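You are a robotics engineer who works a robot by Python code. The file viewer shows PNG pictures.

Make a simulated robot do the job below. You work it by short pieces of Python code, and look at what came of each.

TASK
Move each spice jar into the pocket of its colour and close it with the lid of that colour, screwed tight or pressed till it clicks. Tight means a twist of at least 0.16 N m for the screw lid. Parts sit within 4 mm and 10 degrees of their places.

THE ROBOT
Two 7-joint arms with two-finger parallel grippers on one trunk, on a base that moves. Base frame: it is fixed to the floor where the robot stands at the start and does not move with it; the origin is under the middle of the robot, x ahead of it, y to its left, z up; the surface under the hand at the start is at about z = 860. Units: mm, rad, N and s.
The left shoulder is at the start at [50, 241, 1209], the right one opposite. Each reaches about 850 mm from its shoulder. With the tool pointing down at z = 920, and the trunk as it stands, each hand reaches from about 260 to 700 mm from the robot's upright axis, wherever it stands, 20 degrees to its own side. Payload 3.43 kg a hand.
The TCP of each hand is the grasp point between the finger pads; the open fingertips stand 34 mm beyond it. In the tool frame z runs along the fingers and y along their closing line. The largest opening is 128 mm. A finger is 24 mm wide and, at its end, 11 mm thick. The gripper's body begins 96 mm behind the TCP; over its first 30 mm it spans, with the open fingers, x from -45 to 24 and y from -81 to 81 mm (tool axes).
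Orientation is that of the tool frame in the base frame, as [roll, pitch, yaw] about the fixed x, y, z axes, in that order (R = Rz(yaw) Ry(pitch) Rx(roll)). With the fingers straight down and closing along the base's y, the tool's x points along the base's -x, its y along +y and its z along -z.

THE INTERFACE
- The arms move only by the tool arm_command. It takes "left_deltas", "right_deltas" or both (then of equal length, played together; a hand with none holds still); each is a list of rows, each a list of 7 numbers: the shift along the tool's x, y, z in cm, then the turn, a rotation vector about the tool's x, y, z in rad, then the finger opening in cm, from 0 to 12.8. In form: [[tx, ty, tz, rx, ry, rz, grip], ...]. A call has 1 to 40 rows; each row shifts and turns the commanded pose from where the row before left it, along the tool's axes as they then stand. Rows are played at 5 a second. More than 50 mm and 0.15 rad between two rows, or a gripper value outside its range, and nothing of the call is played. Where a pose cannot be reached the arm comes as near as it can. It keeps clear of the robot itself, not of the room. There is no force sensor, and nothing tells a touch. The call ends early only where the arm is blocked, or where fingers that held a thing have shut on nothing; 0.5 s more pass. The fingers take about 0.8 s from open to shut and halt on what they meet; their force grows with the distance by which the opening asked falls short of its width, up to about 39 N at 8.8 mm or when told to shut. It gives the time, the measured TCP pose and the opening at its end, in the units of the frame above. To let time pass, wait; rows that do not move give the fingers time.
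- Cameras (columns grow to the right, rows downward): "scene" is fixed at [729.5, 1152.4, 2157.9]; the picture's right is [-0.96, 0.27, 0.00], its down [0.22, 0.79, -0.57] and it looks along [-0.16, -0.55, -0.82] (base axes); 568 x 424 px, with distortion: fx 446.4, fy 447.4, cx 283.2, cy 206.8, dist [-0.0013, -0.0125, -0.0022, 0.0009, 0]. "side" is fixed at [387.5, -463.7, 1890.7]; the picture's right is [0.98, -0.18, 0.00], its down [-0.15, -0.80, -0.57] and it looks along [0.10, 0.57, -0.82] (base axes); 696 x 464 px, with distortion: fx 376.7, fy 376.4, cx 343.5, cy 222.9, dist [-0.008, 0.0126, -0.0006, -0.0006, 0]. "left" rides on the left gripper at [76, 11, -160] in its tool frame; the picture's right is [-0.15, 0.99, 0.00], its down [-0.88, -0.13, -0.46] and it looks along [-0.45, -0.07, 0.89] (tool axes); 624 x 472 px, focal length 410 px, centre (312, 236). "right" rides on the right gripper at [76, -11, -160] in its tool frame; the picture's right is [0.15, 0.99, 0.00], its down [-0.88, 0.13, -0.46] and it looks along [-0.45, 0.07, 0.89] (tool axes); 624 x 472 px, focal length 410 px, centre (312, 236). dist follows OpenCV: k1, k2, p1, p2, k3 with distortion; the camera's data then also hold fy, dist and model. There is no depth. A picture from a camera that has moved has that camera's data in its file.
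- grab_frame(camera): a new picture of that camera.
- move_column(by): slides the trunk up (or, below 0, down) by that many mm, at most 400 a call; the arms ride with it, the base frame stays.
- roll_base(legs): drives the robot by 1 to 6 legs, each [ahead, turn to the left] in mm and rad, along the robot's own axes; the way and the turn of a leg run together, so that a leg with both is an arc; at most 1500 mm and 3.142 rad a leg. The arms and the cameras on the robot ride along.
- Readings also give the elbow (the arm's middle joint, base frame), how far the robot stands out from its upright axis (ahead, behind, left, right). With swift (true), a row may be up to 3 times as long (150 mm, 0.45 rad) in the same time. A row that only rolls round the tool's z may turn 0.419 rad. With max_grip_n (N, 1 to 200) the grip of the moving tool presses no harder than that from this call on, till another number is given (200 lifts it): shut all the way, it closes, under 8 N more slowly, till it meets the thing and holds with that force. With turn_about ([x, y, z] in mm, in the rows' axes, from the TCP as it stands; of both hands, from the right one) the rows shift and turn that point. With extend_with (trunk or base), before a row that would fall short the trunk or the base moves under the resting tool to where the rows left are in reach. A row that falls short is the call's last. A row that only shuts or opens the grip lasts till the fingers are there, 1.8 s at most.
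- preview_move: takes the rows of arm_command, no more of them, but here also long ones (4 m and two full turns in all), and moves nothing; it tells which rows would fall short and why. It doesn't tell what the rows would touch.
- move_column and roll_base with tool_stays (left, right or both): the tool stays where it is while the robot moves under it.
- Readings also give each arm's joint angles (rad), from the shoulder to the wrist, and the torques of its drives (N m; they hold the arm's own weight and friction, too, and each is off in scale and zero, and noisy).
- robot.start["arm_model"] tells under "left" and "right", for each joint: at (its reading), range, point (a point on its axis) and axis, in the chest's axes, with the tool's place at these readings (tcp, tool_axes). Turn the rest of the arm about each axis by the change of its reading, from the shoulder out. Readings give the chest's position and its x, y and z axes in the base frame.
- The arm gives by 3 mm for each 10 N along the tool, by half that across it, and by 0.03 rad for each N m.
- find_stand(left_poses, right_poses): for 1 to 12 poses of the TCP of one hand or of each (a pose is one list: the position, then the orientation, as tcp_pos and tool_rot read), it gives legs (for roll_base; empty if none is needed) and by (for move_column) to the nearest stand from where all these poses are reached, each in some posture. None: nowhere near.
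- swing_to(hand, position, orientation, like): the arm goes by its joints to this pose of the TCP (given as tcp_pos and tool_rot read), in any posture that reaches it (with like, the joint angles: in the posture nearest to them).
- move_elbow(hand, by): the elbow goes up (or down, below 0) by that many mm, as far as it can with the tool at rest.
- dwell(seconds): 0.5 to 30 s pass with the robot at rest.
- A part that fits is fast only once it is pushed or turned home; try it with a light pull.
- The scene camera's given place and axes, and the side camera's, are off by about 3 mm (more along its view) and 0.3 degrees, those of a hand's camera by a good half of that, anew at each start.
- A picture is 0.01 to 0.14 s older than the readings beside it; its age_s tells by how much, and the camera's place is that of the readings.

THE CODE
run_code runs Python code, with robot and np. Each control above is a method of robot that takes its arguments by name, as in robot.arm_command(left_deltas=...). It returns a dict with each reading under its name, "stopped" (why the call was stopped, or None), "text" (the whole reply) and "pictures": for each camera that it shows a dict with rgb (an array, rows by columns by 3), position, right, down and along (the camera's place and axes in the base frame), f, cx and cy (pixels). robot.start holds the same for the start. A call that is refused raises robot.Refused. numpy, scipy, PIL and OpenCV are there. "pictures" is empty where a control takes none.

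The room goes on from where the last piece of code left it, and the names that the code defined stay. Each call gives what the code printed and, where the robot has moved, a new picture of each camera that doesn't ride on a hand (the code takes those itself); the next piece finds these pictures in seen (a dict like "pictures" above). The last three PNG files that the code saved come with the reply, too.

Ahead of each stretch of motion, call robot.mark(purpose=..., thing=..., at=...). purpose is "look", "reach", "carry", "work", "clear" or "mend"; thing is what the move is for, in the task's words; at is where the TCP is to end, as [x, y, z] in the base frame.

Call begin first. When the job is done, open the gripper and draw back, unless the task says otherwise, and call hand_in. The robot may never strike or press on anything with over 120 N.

Request:
begin()

```text
The code runs in /workdir/runs/start0.
time: 0.0
left_tcp_pos: [471.5, 322.6, 1174.6]
left_tool_rot: [3.14, 0.002, -3.14]
left_gripper_width: 128.0
left_joint angles: [-0.628, 2.375, 0.799, 1.494, 2.192, -1.606, 0.482]
left_joint torques: [16.73, 6.98, 6.43, -3.74, -0.03, -0.07, -0.09]
left_elbow: [199.5, 445.2, 1385.2]
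right_tcp_pos: [497.6, -105.7, 1138.1]
right_tool_rot: [3.141, 0.0, -3.141]
right_gripper_width: 128.0
right_joint angles: [1.972, 0.398, -1.646, 1.382, -1.222, 1.719, -2.145]
right_joint torques: [13.5, -0.72, 4.98, -1.92, 0.02, 0.01, 0.21]
right_elbow: [322.0, -342.1, 1323.1]
trunk travel left (down, up): [-380.0, 21.0]
robot x, y, heading: [4.6, 0.9, 0.0]
stands out: [544.0, 280.0, 519.0, 407.0]
chest position: [1.0, 0.8, 1208.9]
chest axes: [[1.0, 0.0, 0.0], [0.0, 1.0, 0.0], [0.0, 0.0, 1.0]]
at 0 s; pictures: scene, side
```

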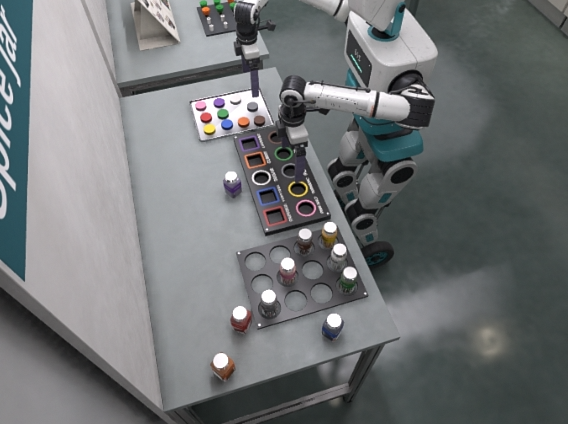

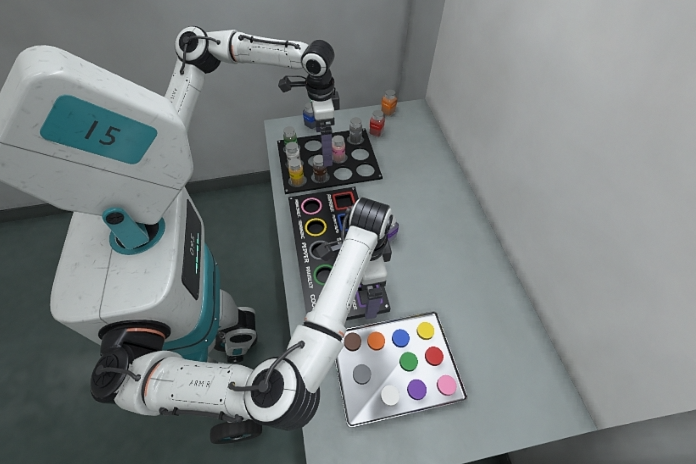

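```python
from PIL import Image
import cv2, json
print(robot.start.keys())
print(json.dumps(robot.start["arm_model"], default=lambda o: np.array(o).tolist()))
P0=robot.start['pictures']
for k,v in P0.items(): print(k,{a:b for a,b in v.items() if a!='rgb'})
def crop(p,box,s,name):
    im=Image.fromarray(p['rgb']).crop(box); im=im.resize((int(im.width*s),int(im.height*s)),Image.LANCZOS); im.save(name)
crop(P0['scene'],(170,70,400,400),4,'a.png')
L0=robot.grab_frame(camera='left');R0=robot.grab_frame(camera='right')
print(L0['text'])
L0=L0['pictures']['left'];R0=R0['pictures']['right']
crop(L0,(0,0,624,472),2,'l.png');crop(R0,(0,0,624,472),2,'r.png')
```

```text
dict_keys(['stopped', 'text', 'time', 'left_tcp_pos', 'left_tool_rot', 'left_gripper_width', 'left_joint angles', 'left_joint torques', 'left_elbow', 'right_tcp_pos', 'right_tool_rot', 'right_gripper_width', 'right_joint angles', 'right_joint torques', 'right_elbow', 'trunk travel left (down, up)', 'robot x, y, heading', 'stands out', 'chest position', 'chest axes', 'pictures', 'arm_model'])
{"left": {"at": [-0.62867, 2.37574, 0.79884, 1.4933, 2.19161, -1.60605, 0.48101], "range": [[-1.15192, 2.96706], [-0.40143, 2.56563], [-2.56563, 2.56563], [0.03491, 2.51327], [-2.86234, 2.86234], [-2.00713, 2.00713], [-3.00197, 3.00197]], "point": [[50.0, 176.8, 0.0], [50.0, 241.2, 0.0], [89.4, 305.6, 54.2], [198.5, 445.7, 180.6], [290.8, 416.0, 195.7], [471.6, 321.9, 203.1], [471.7, 321.9, 148.1]], "axis": [[0.0, -1.0, 0.0], [0.8088, 0.0, -0.5881], [-0.424, -0.6931, -0.583], [0.2951, 0.5029, -0.8124], [-0.8865, 0.4613, -0.0365], [-0.4616, -0.8871, -0.0007], [-0.0014, -0.0001, 1.0]], "slides": [false, false, false, false, false, false, false], "tcp": [472.0, 321.9, -32.9], "tool_axes": [[-1.0, -0.0012, -0.0014], [-0.0012, 1.0,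 0.0001], [0.0014, 0.0001, -1.0]]}, "right": {"at": [1.97275, 0.39741, -1.64619, 1.38195, -1.22103, 1.71845, -2.14449], "range": [[-1.15192, 2.96706], [-0.40143, 2.56563], [-2.56563, 2.56563], [0.03491, 2.51327], [-2.86234, 2.86234], [-2.00713, 2.00713], [-3.00197, 3.00197]], "point": [[50.0, -176.7, 0.0], [50.0, -241.1, 0.0], [128.9, -277.1, 33.5], [320.8, -342.7, 113.5], [387.5, -274.1, 134.4], [497.1, -104.7, 164.6], [497.1, -104.6, 109.6]], "axis": [[0.0, -1.0, 0.0], [0.3912, 0.0, -0.9203], [0.8486, -0.387, 0.3607], [-0.3633, 0.0694, 0.9291], [0.5371, 0.8304, 0.148], [-0.8397, 0.5431, -0.0001], [0.0006, 0.0007, -1.0]], "slides": [false, false, false, false, false, false, false], "tcp": [497.2, -104.5, -71.4], "tool_axes": [[-1.0, 0.0005, -0.0006], [0.0005, 1.0, 0.0007], [0.0006, 0.0007, -1.0]]}}
scene {'position': array([ 729.5, 1152.4, 2157.9]), 'right': array([-0.9616,  0.2745,  0.    ]), 'down': array([ 0.2248,  0.7872, -0.5742]), 'along': array([-0.1576, -0.5522, -0.8187]), 'f': 446.4, 'cx': 283.2, 'cy': 206.8, 'fy': 447.4, 'dist': array([-0.0013, -0.0125, -0.0022,  0.0009,  0.    ]), 'model': 'radial', 'age_s': 0.088}
right {'position': array([ 420. , -115.2, 1297.5]), 'right': array([-1.458e-01,  9.893e-01,  2.000e-04]), 'down': array([0.88  , 0.1297, 0.4569]), 'along': array([ 0.4521,  0.0668, -0.8895]), 'f': 410.2, 'cx': 312.0, 'cy': 236.0, 'age_s': 0.03}
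left {'position': array([ 393.8,  330.8, 1334.9]), 'right': array([ 1.464e-01,  9.892e-01, -1.000e-04]), 'down': array([ 0.8801, -0.1302,  0.4567]), 'along': array([ 0.4517, -0.0669, -0.8896]), 'f': 410.2, 'cx': 312.0, 'cy': 236.0, 'age_s': 0.045}
side {'position': array([ 387.5, -463.7, 1890.7]), 'right': array([ 0.9833, -0.1817,  0.    ]), 'down': array([-0.1487, -0.8048, -0.5746]), 'along': array([ 0.1044,  0.5651, -0.8184]), 'f': 376.7, 'cx': 343.5, 'cy': 222.9, 'fy': 376.4, 'dist': array([-0.008 ,  0.0126, -0.0006, -0.0006,  0.    ]), 'model': 'radial', 'age_s': 0.088}
taken
at 0 s; pictures: a.png, l.png, r.png
```

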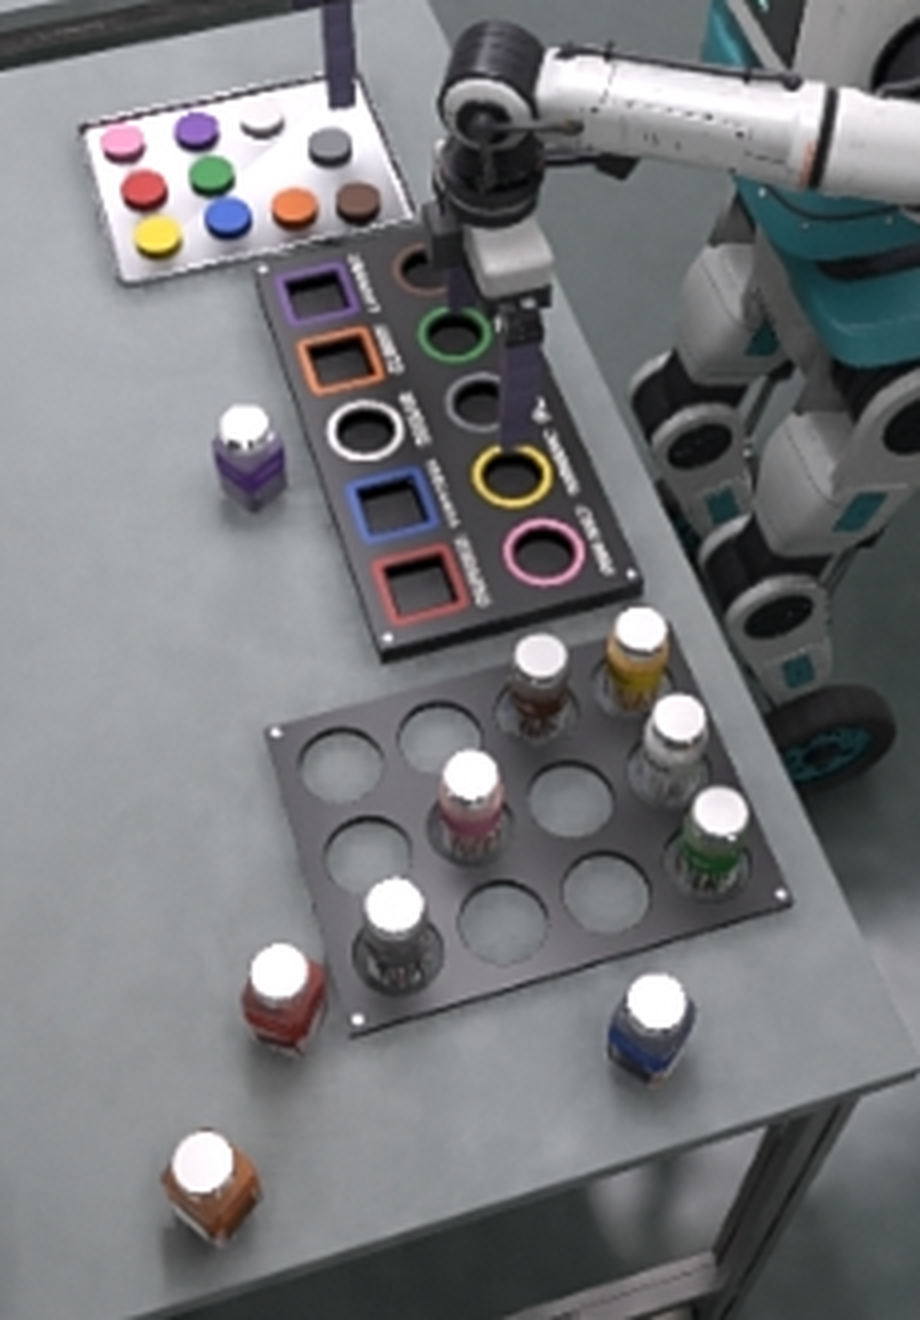

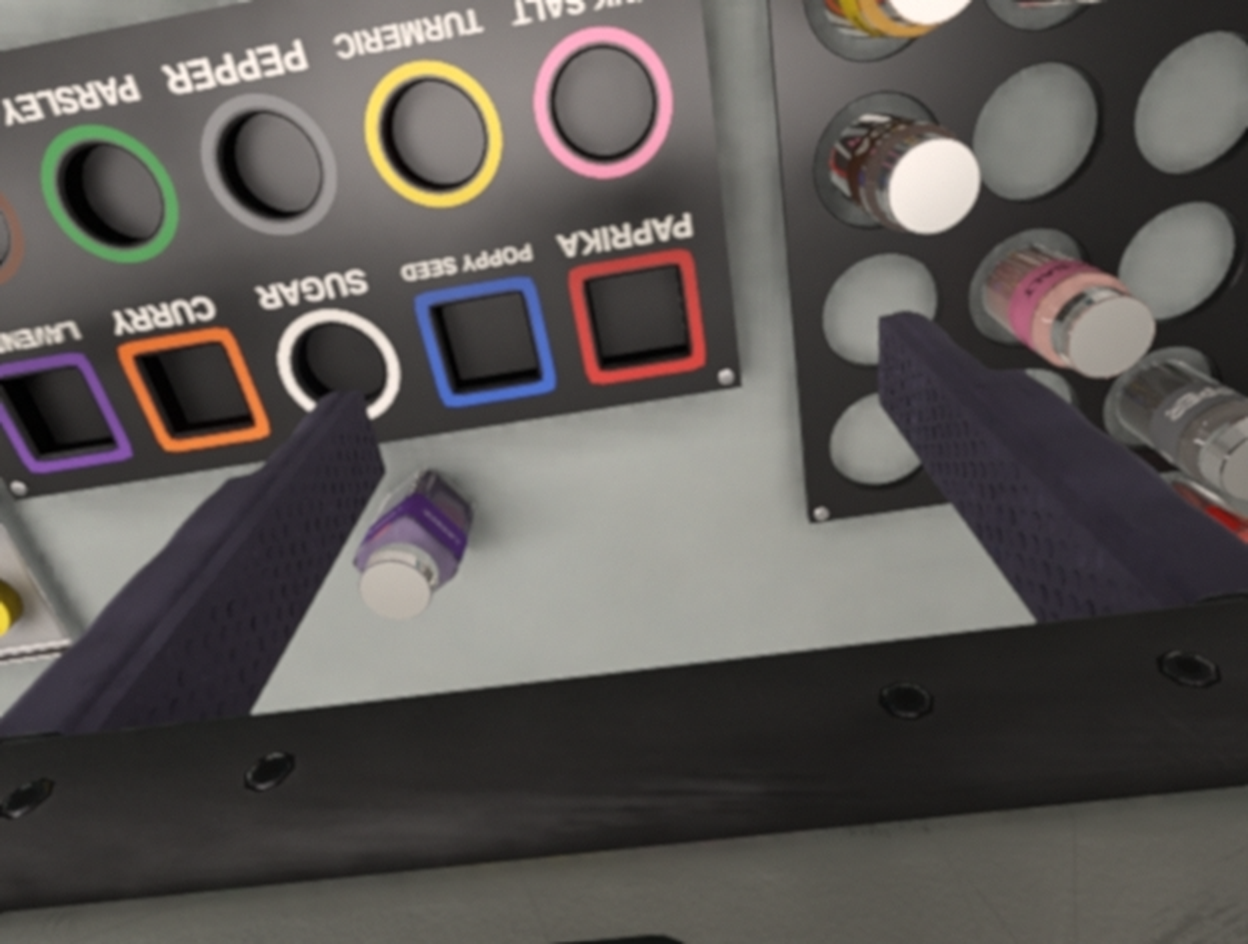

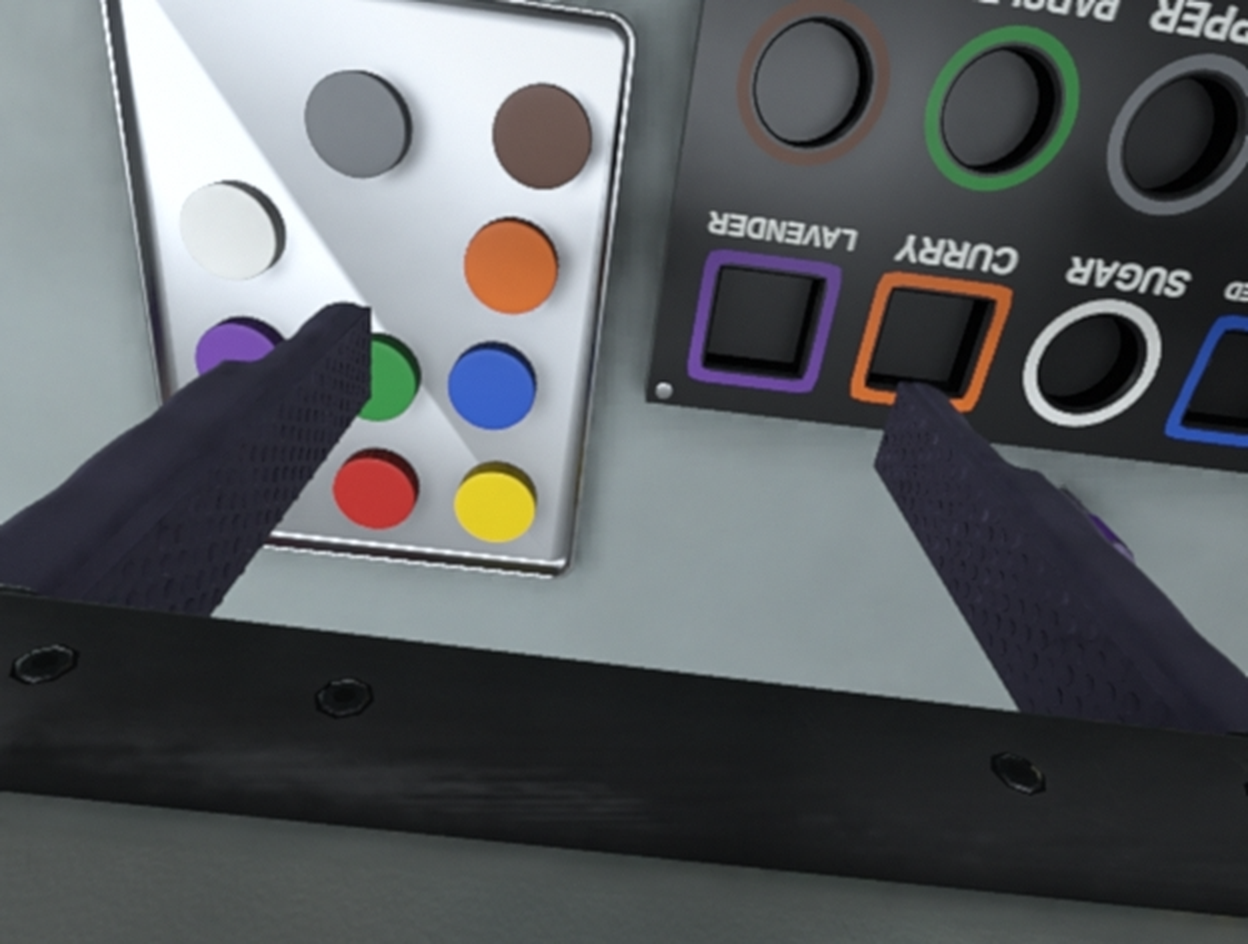

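```python
def avg(cam,n=6):
    ps=[robot.grab_frame(camera=cam)['pictures'][cam] for i in range(n)]
    p=dict(ps[-1]); p['f32']=np.mean([q['rgb'].astype(np.float32) for q in ps],0); p['rgb']=np.clip(p['f32']+.5,0,255).astype(np.uint8)
    p['noise']=float(np.std(ps[0]['rgb'].astype(float)-ps[-1]['rgb']))
    return p
import time
t=time.time()
A0={c:avg(c) for c in ['scene','side','left','right']}
print(time.time()-t, [p['noise'] for p in A0.values()])
crop(A0['side'],(260,70,430,240),7,'a.png')
crop(A0['scene'],(195,205,380,390),7,'b.png')
crop(A0['side'],(320,290,480,440),7,'c.png')
```

```text
11.685147047042847 [1.1116653402689942, 1.0835325203975936, 6.197664709771407, 6.578105971664411]
at 0 s; pictures: a.png, b.png, c.png
```

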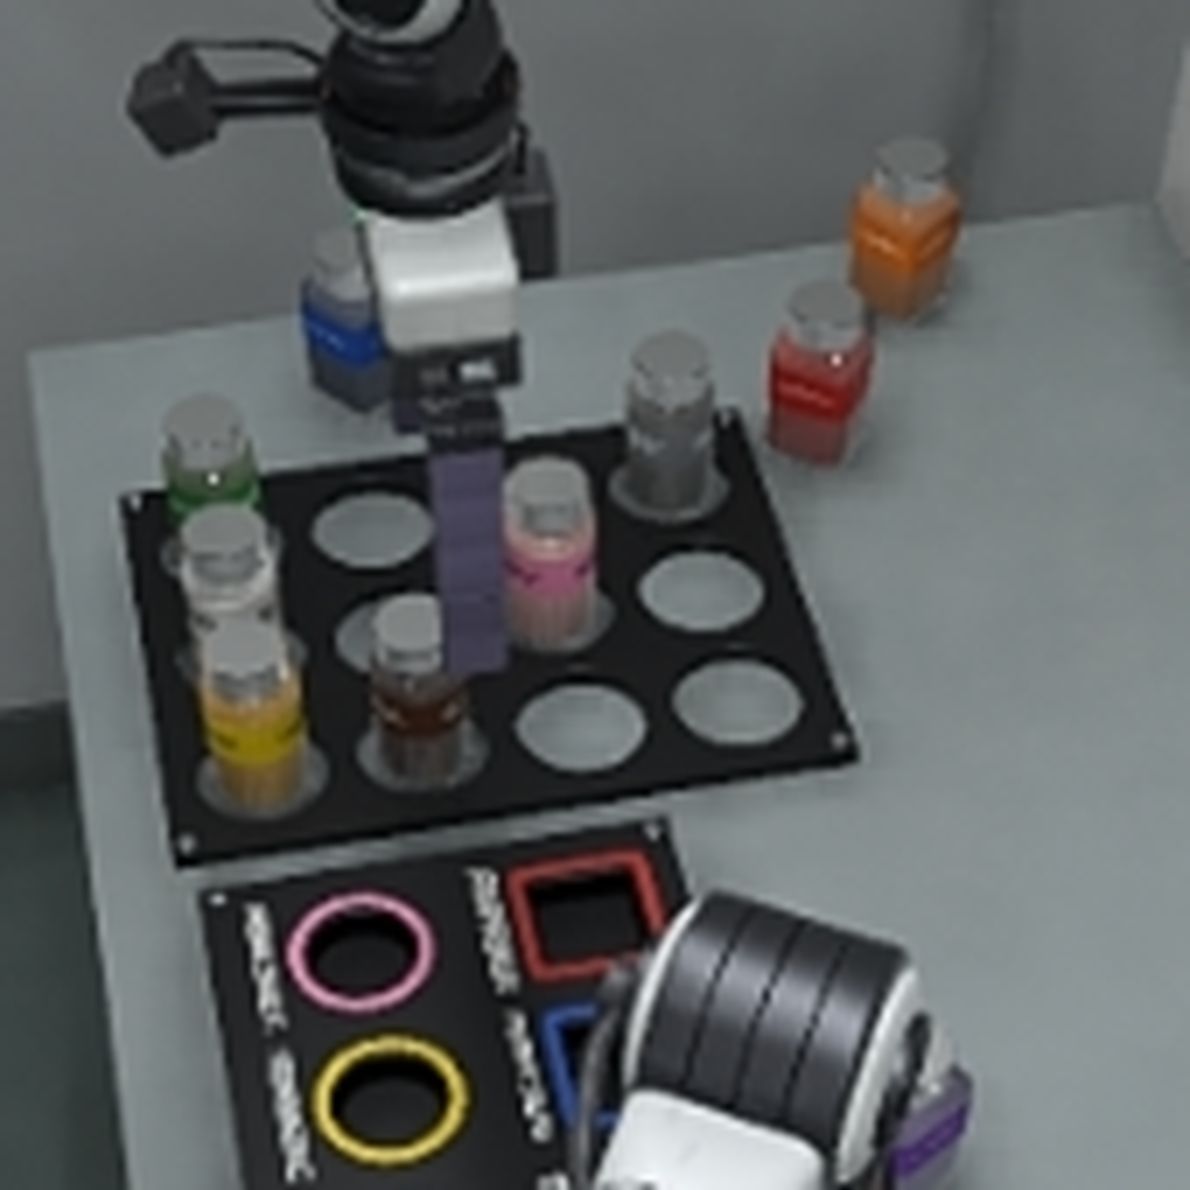

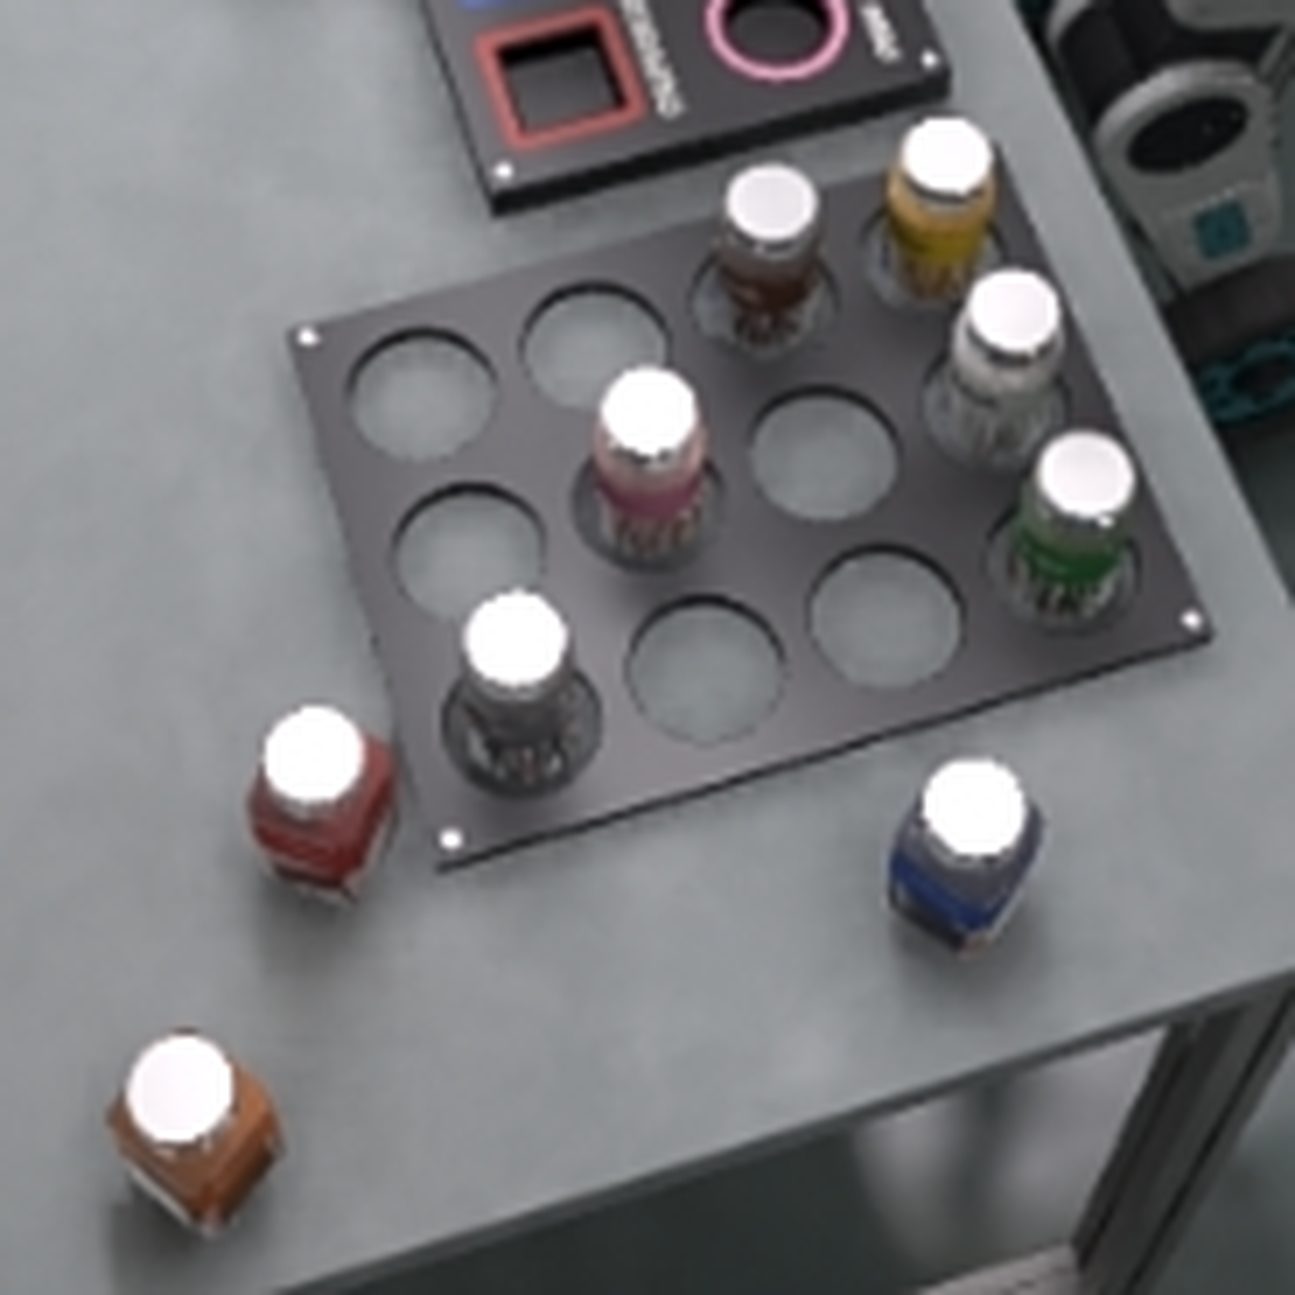

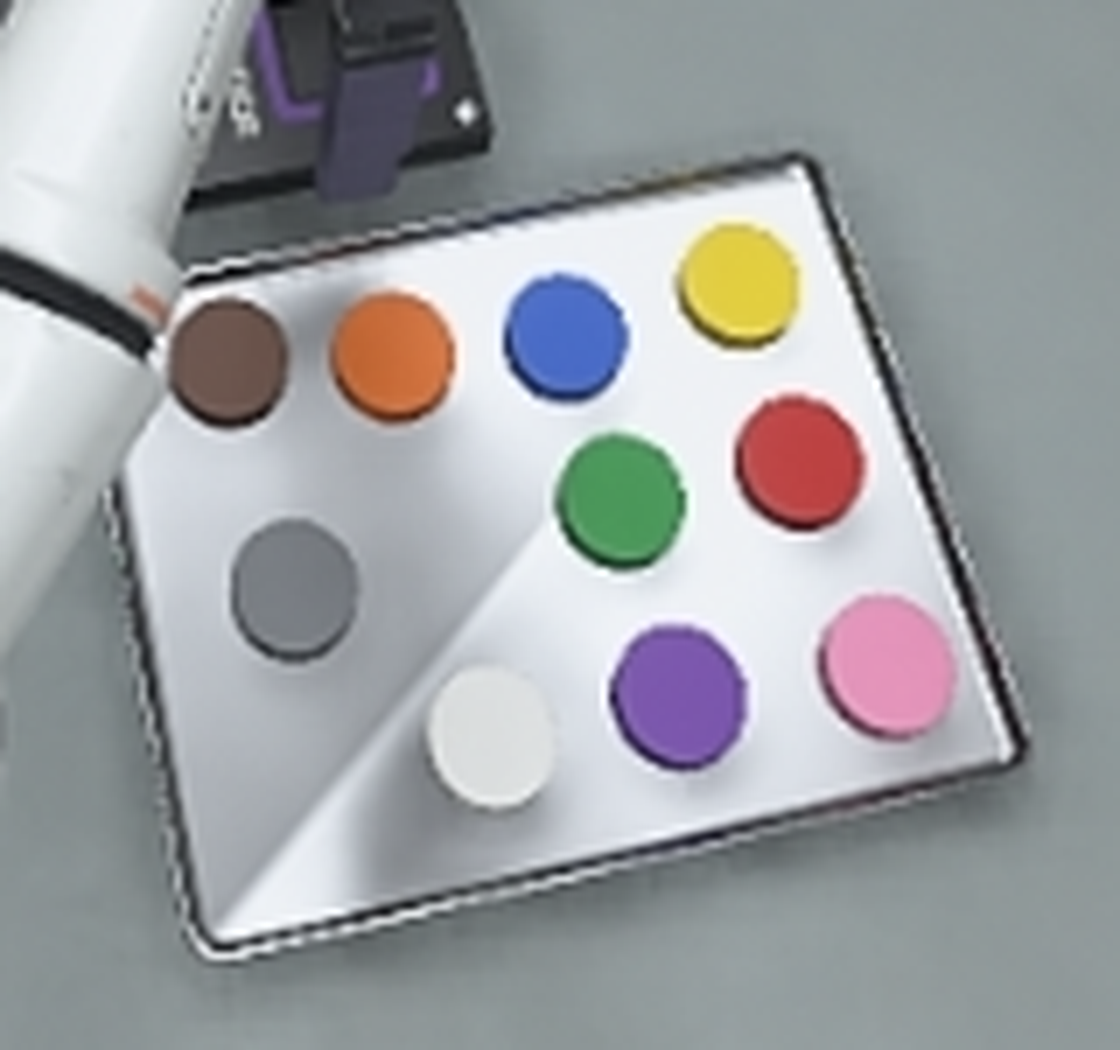

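```python
from scipy.spatial.transform import Rotation as Rot
from scipy.optimize import least_squares
from scipy import ndimage as ndi
def camR(p):
    M=np.array([p['right'],p['down'],p['along']],float)
    U,S,Vt=np.linalg.svd(M); return U@Vt
def proj(p,X):
    X=np.asarray(X,float); c=(X-p['position'])@camR(p).T
    x=c[...,0]/c[...,2]; y=c[...,1]/c[...,2]
    if 'dist' in p:
        k1,k2,p1,p2,k3=p['dist']; r2=x*x+y*y; d=1+k1*r2+k2*r2**2+k3*r2**3
        x,y=x*d+2*p1*x*y+p2*(r2+2*x*x), y*d+p1*(r2+2*y*y)+2*p2*x*y
    return np.stack([p['f']*x+p['cx'],p.get('fy',p['f'])*y+p['cy']],-1)
def ray(p,uv):
    uv=np.asarray(uv,float)
    x0=(uv[...,0]-p['cx'])/p['f']; y0=(uv[...,1]-p['cy'])/p.get('fy',p['f'])
    x,y=x0,y0
    if 'dist' in p:
        k1,k2,p1,p2,k3=p['dist']
        for i in range(8):
            r2=x*x+y*y; d=1+k1*r2+k2*r2**2+k3*r2**3
            x,y=(x0-2*p1*x*y-p2*(r2+2*x*x))/d,(y0-p1*(r2+2*y*y)-2*p2*x*y)/d
    d=np.stack([x,y,np.ones_like(x)],-1)@camR(p)
    return d/np.linalg.norm(d,axis=-1,keepdims=True)
def onz(p,uv,z):
    d=ray(p,uv); t=(z-p['position'][2])/d[...,2]
    return p['position']+d*t[...,None]
def tri(obs):
    A=np.zeros((3,3));b=np.zeros(3)
    for p,uv in obs:
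        d=ray(p,uv);M=np.eye(3)-np.outer(d,d);A+=M;b+=M@p['position']
    X=np.linalg.solve(A,b)
    r=least_squares(lambda X:np.concatenate([proj(p,X)-uv for p,uv in obs]),X)
    return r.x,r.fun
def rect(p,z,x0,x1,y0,y1,s,name=None):
    # picture: up = +x, left = +y
    xs=np.arange(x1,x0,-1/s); ys=np.arange(y1,y0,-1/s)
    Xg,Yg=np.meshgrid(xs,ys,indexing='ij')
    uv=proj(p,np.stack([Xg,Yg,np.full_like(Xg,z)],-1)).astype(np.float32)
    im=cv2.remap(p['rgb'],uv[...,0],uv[...,1],cv2.INTER_CUBIC)
    if name: Image.fromarray(im).save(name)
    return im
np.set_printoptions(precision=2,suppress=True,linewidth=160)
def un(u,v,box,s): return np.array([(u+.5)/s-.5+box[0],(v+.5)/s-.5+box[1]])
sc=lambda u,v:un(u,v,(195,205),7); sd=lambda u,v:un(u,v,(260,70),7); sd2=lambda u,v:un(u,v,(320,290),7); h=lambda u,v:un(u,v,(0,0),2); sc2=lambda u,v:un(u,v,(170,70),4)
S,D,Lc,Rc=A0['scene'],A0['side'],A0['left'],A0['right']
F={'screw rack far left':[(S,sc(504,171)),(D,sd(653,831)),(Lc,h(726,377))],
'screw rack near left':[(S,sc(930,60)),(D,sd(218,899))],
'screw rack far right':[(S,sc2(262,269)),(D,sd2(468,111)),(Lc,h(18,487)),(Rc,h(664,390))],
'mat far right':[(S,sc(308,336)),(D,sd(839,741)),(Lc,h(821,513))],
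'mat far left':[(S,sc(451,839)),(D,sd(726,419))],
'mat near left':[(S,sc(1191,620)),(D,sd(137,500))],
'brown':[(S,sc(771,203)),(D,sd(411,620)),(Lc,h(934,185))],
'pink':[(S,sc(649,408)),(D,sd(550,481)),(Lc,h(1110,335))],
'grey':[(S,sc(517,638)),(D,sd(671,355))],
'yellow':[(S,sc(946,154)),(D,sd(245,648))],
'white':[(S,sc(1013,309)),(D,sd(224,528))],
'green':[(S,sc(1085,474)),(D,sd(204,420))],
'red':[(S,sc(314,754)),(D,sd(826,301))],
'orange':[(S,sc(180,1087)),(D,sd(912,161))],
'blue':[(S,sc(973,807)),(D,sd(345,251))],
'purple':[(S,sc2(244,424)),(Lc,h(395,588))],
'lid yellow':[(S,sc2(157,233)),(D,sd2(741,280)),(Rc,h(494,506))],
'lid brown':[(S,sc2(357,198)),(D,sd2(228,357)),(Rc,h(541,136))],
'lid grey':[(S,sc2(329,143)),(D,sd2(294,585)),(Rc,h(355,124))],
}
for k,o in F.items(): print(k,*tri(o))
crop(Lc,(380,0,624,280),5,'a.png');crop(Lc,(160,220,260,320),10,'b.png');crop(Rc,(70,20,320,290),5,'c.png')
```

```text
screw rack far left [568.02 364.69 888.2 ] [-1.5  -0.53 -1.58  0.8   0.39  0.07]
screw rack near left [352.11 363.86 889.48] [-1.58  0.29 -1.57 -0.16]
screw rack far right [575.21 -71.89 891.27] [-0.16  0.03 -2.63 -0.48  0.42  0.49 -0.73  0.25]
mat far right [676.93 418.59 872.42] [-1.27 -0.45 -1.56  1.06  0.43  0.16]
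mat far left [671.86 675.09 873.12] [-1.2   0.04 -1.62 -0.01]
mat near left [334.44 669.2  874.57] [-1.54  0.35 -1.94 -0.25]
brown [465.14 457.44 958.37] [-1.39 -0.62 -1.34  1.48  0.48  0.07]
pink [546.91 542.47 957.16] [-1.37 -0.27 -1.93  1.75  0.44  0.23]
grey [629.11 632.29 960.42] [-1.27  0.07 -1.65 -0.03]
yellow [382.99 458.89 960.77] [-1.53  0.28 -1.64 -0.17]
white [381.27 543.46 961.45] [-1.46  0.29 -1.69 -0.18]
green [378.94 627.   960.6 ] [-1.42  0.29 -1.76 -0.2 ]
red [720.18 658.66 961.72] [-1.21 -0.   -1.63  0.03]
orange [797.73 772.81 958.97] [-1.09 -0.03 -1.65  0.06]
blue [471.5  751.86 959.1 ] [-0.78  0.13 -1.09 -0.1 ]
purple [637.58 165.82 958.43] [-0.25 -0.36  0.09 -0.1 ]
lid yellow [ 667.16 -156.73  877.96] [-0.74  1.04 -2.    0.18 -0.43  0.62]
lid brown [ 461.78 -149.28  880.06] [-0.34  0.64 -2.75 -0.1  -0.42  0.75]
lid grey [ 469.55 -236.58  878.69] [-0.27  0.65 -2.75  0.25 -0.33  0.86]
at 0 s; pictures: a.png, b.png, c.png
```

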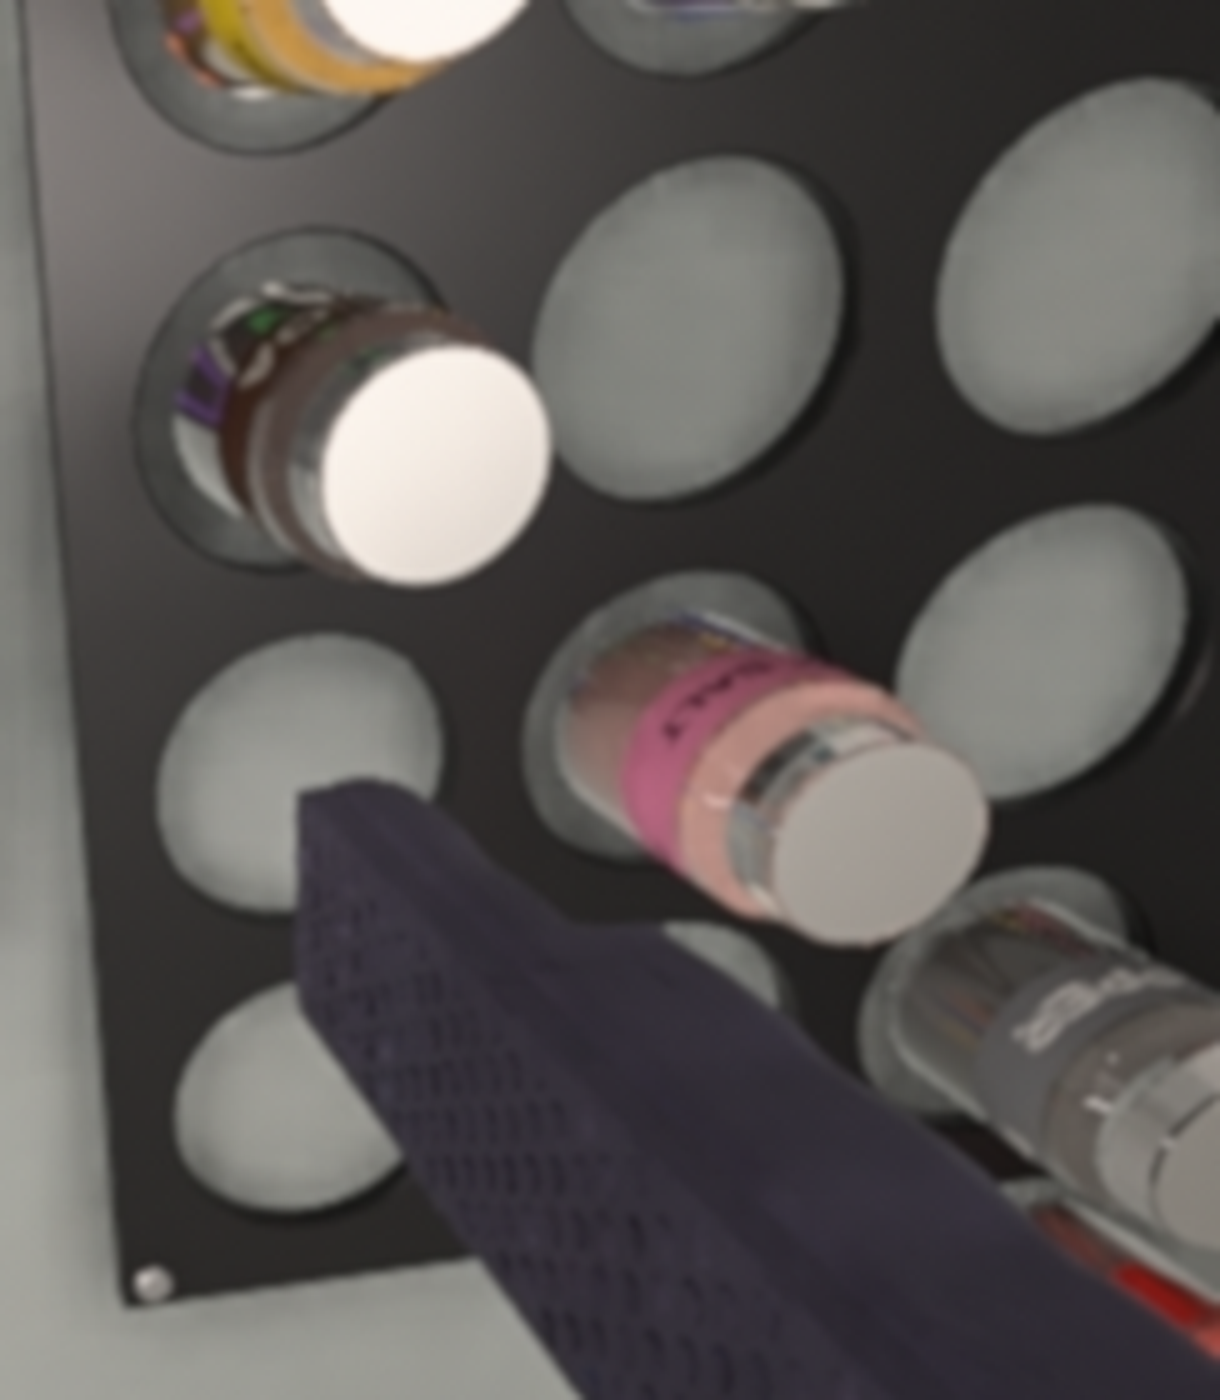

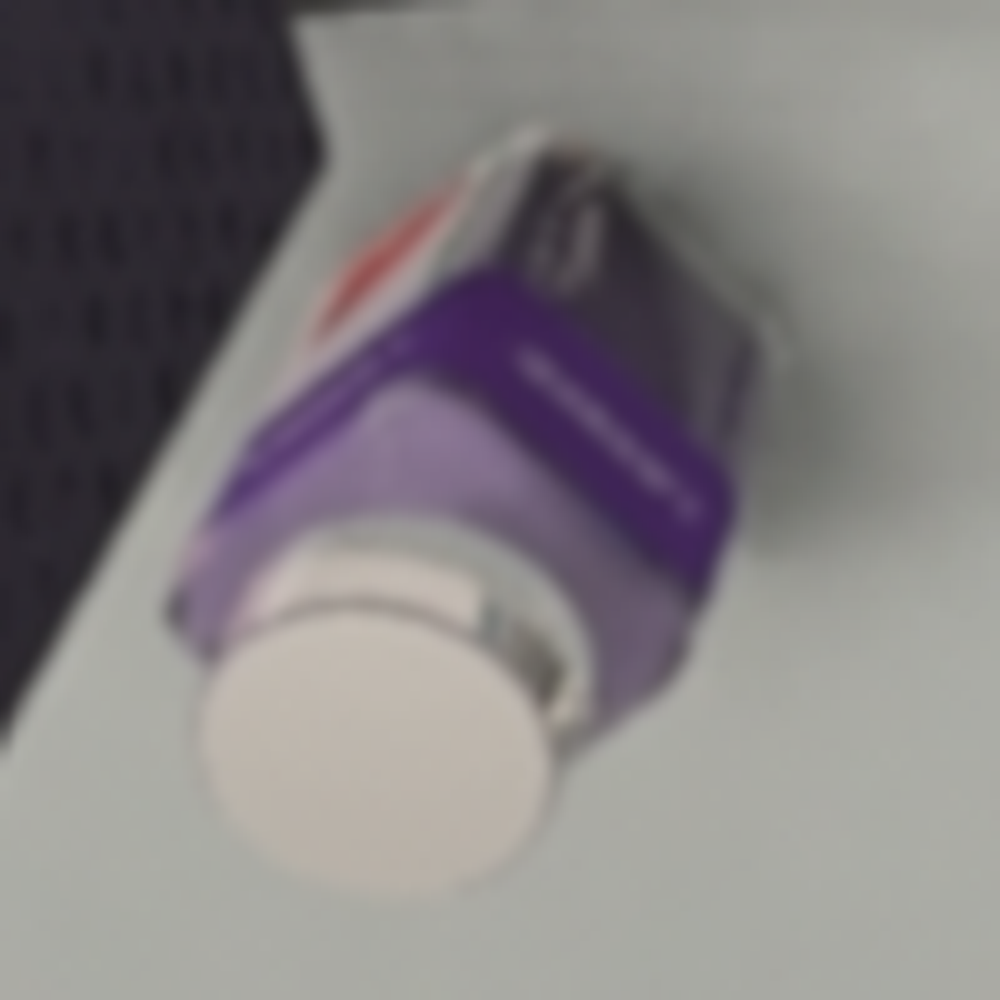

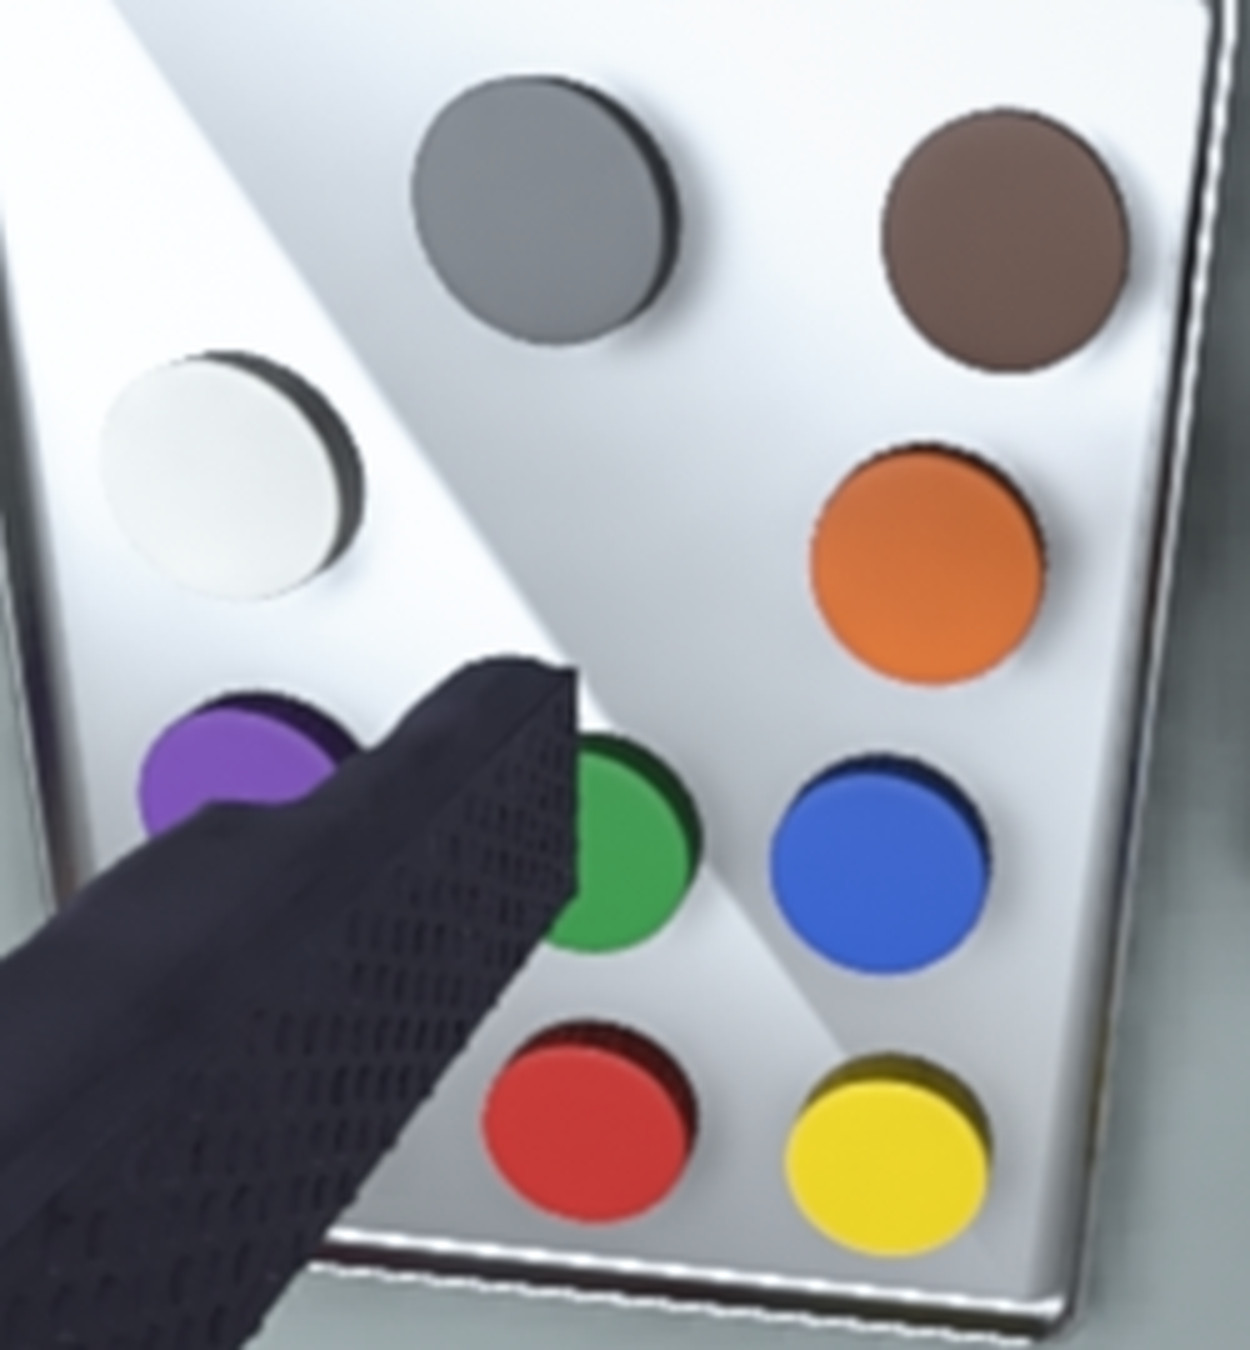

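```python
def grid(im,x0,x1,y0,y1,s,step=50):
    im=im.copy()
    for x in np.arange(np.ceil(x0/step)*step,x1,step):
        r=int(round((x1-x)*s)); cv2.line(im,(0,r),(12,r),(255,255,0),1); cv2.putText(im,str(int(x)),(14,r+4),0,.4,(255,255,0),1)
    for y in np.arange(np.ceil(y0/step)*step,y1,step):
        c=int(round((y1-y)*s)); cv2.line(im,(c,0),(c,12),(255,255,0),1); cv2.putText(im,str(int(y)),(c-10,24),0,.4,(255,255,0),1)
    return im
def rv(p,z,x0,x1,y0,y1,s,step=50): return grid(rect(p,z,x0,x1,y0,y1,s),x0,x1,y0,y1,s,step)
def save(im,n): Image.fromarray(im).save(n)
save(np.vstack([rv(Lc,886,330,600,-100,400,2.6),rv(Rc,886,330,600,-100,400,2.6)]),'a.png')
save(np.vstack([rv(S,886,330,600,-100,400,2.6),rv(D,886,330,600,-100,400,2.6)]),'b.png')
save(np.hstack([rv(p,878,400,720,-370,-90,2) for p in (Rc,D,S)]),'c.png')
```

```text
at 0 s; pictures: a.png, b.png, c.png
```

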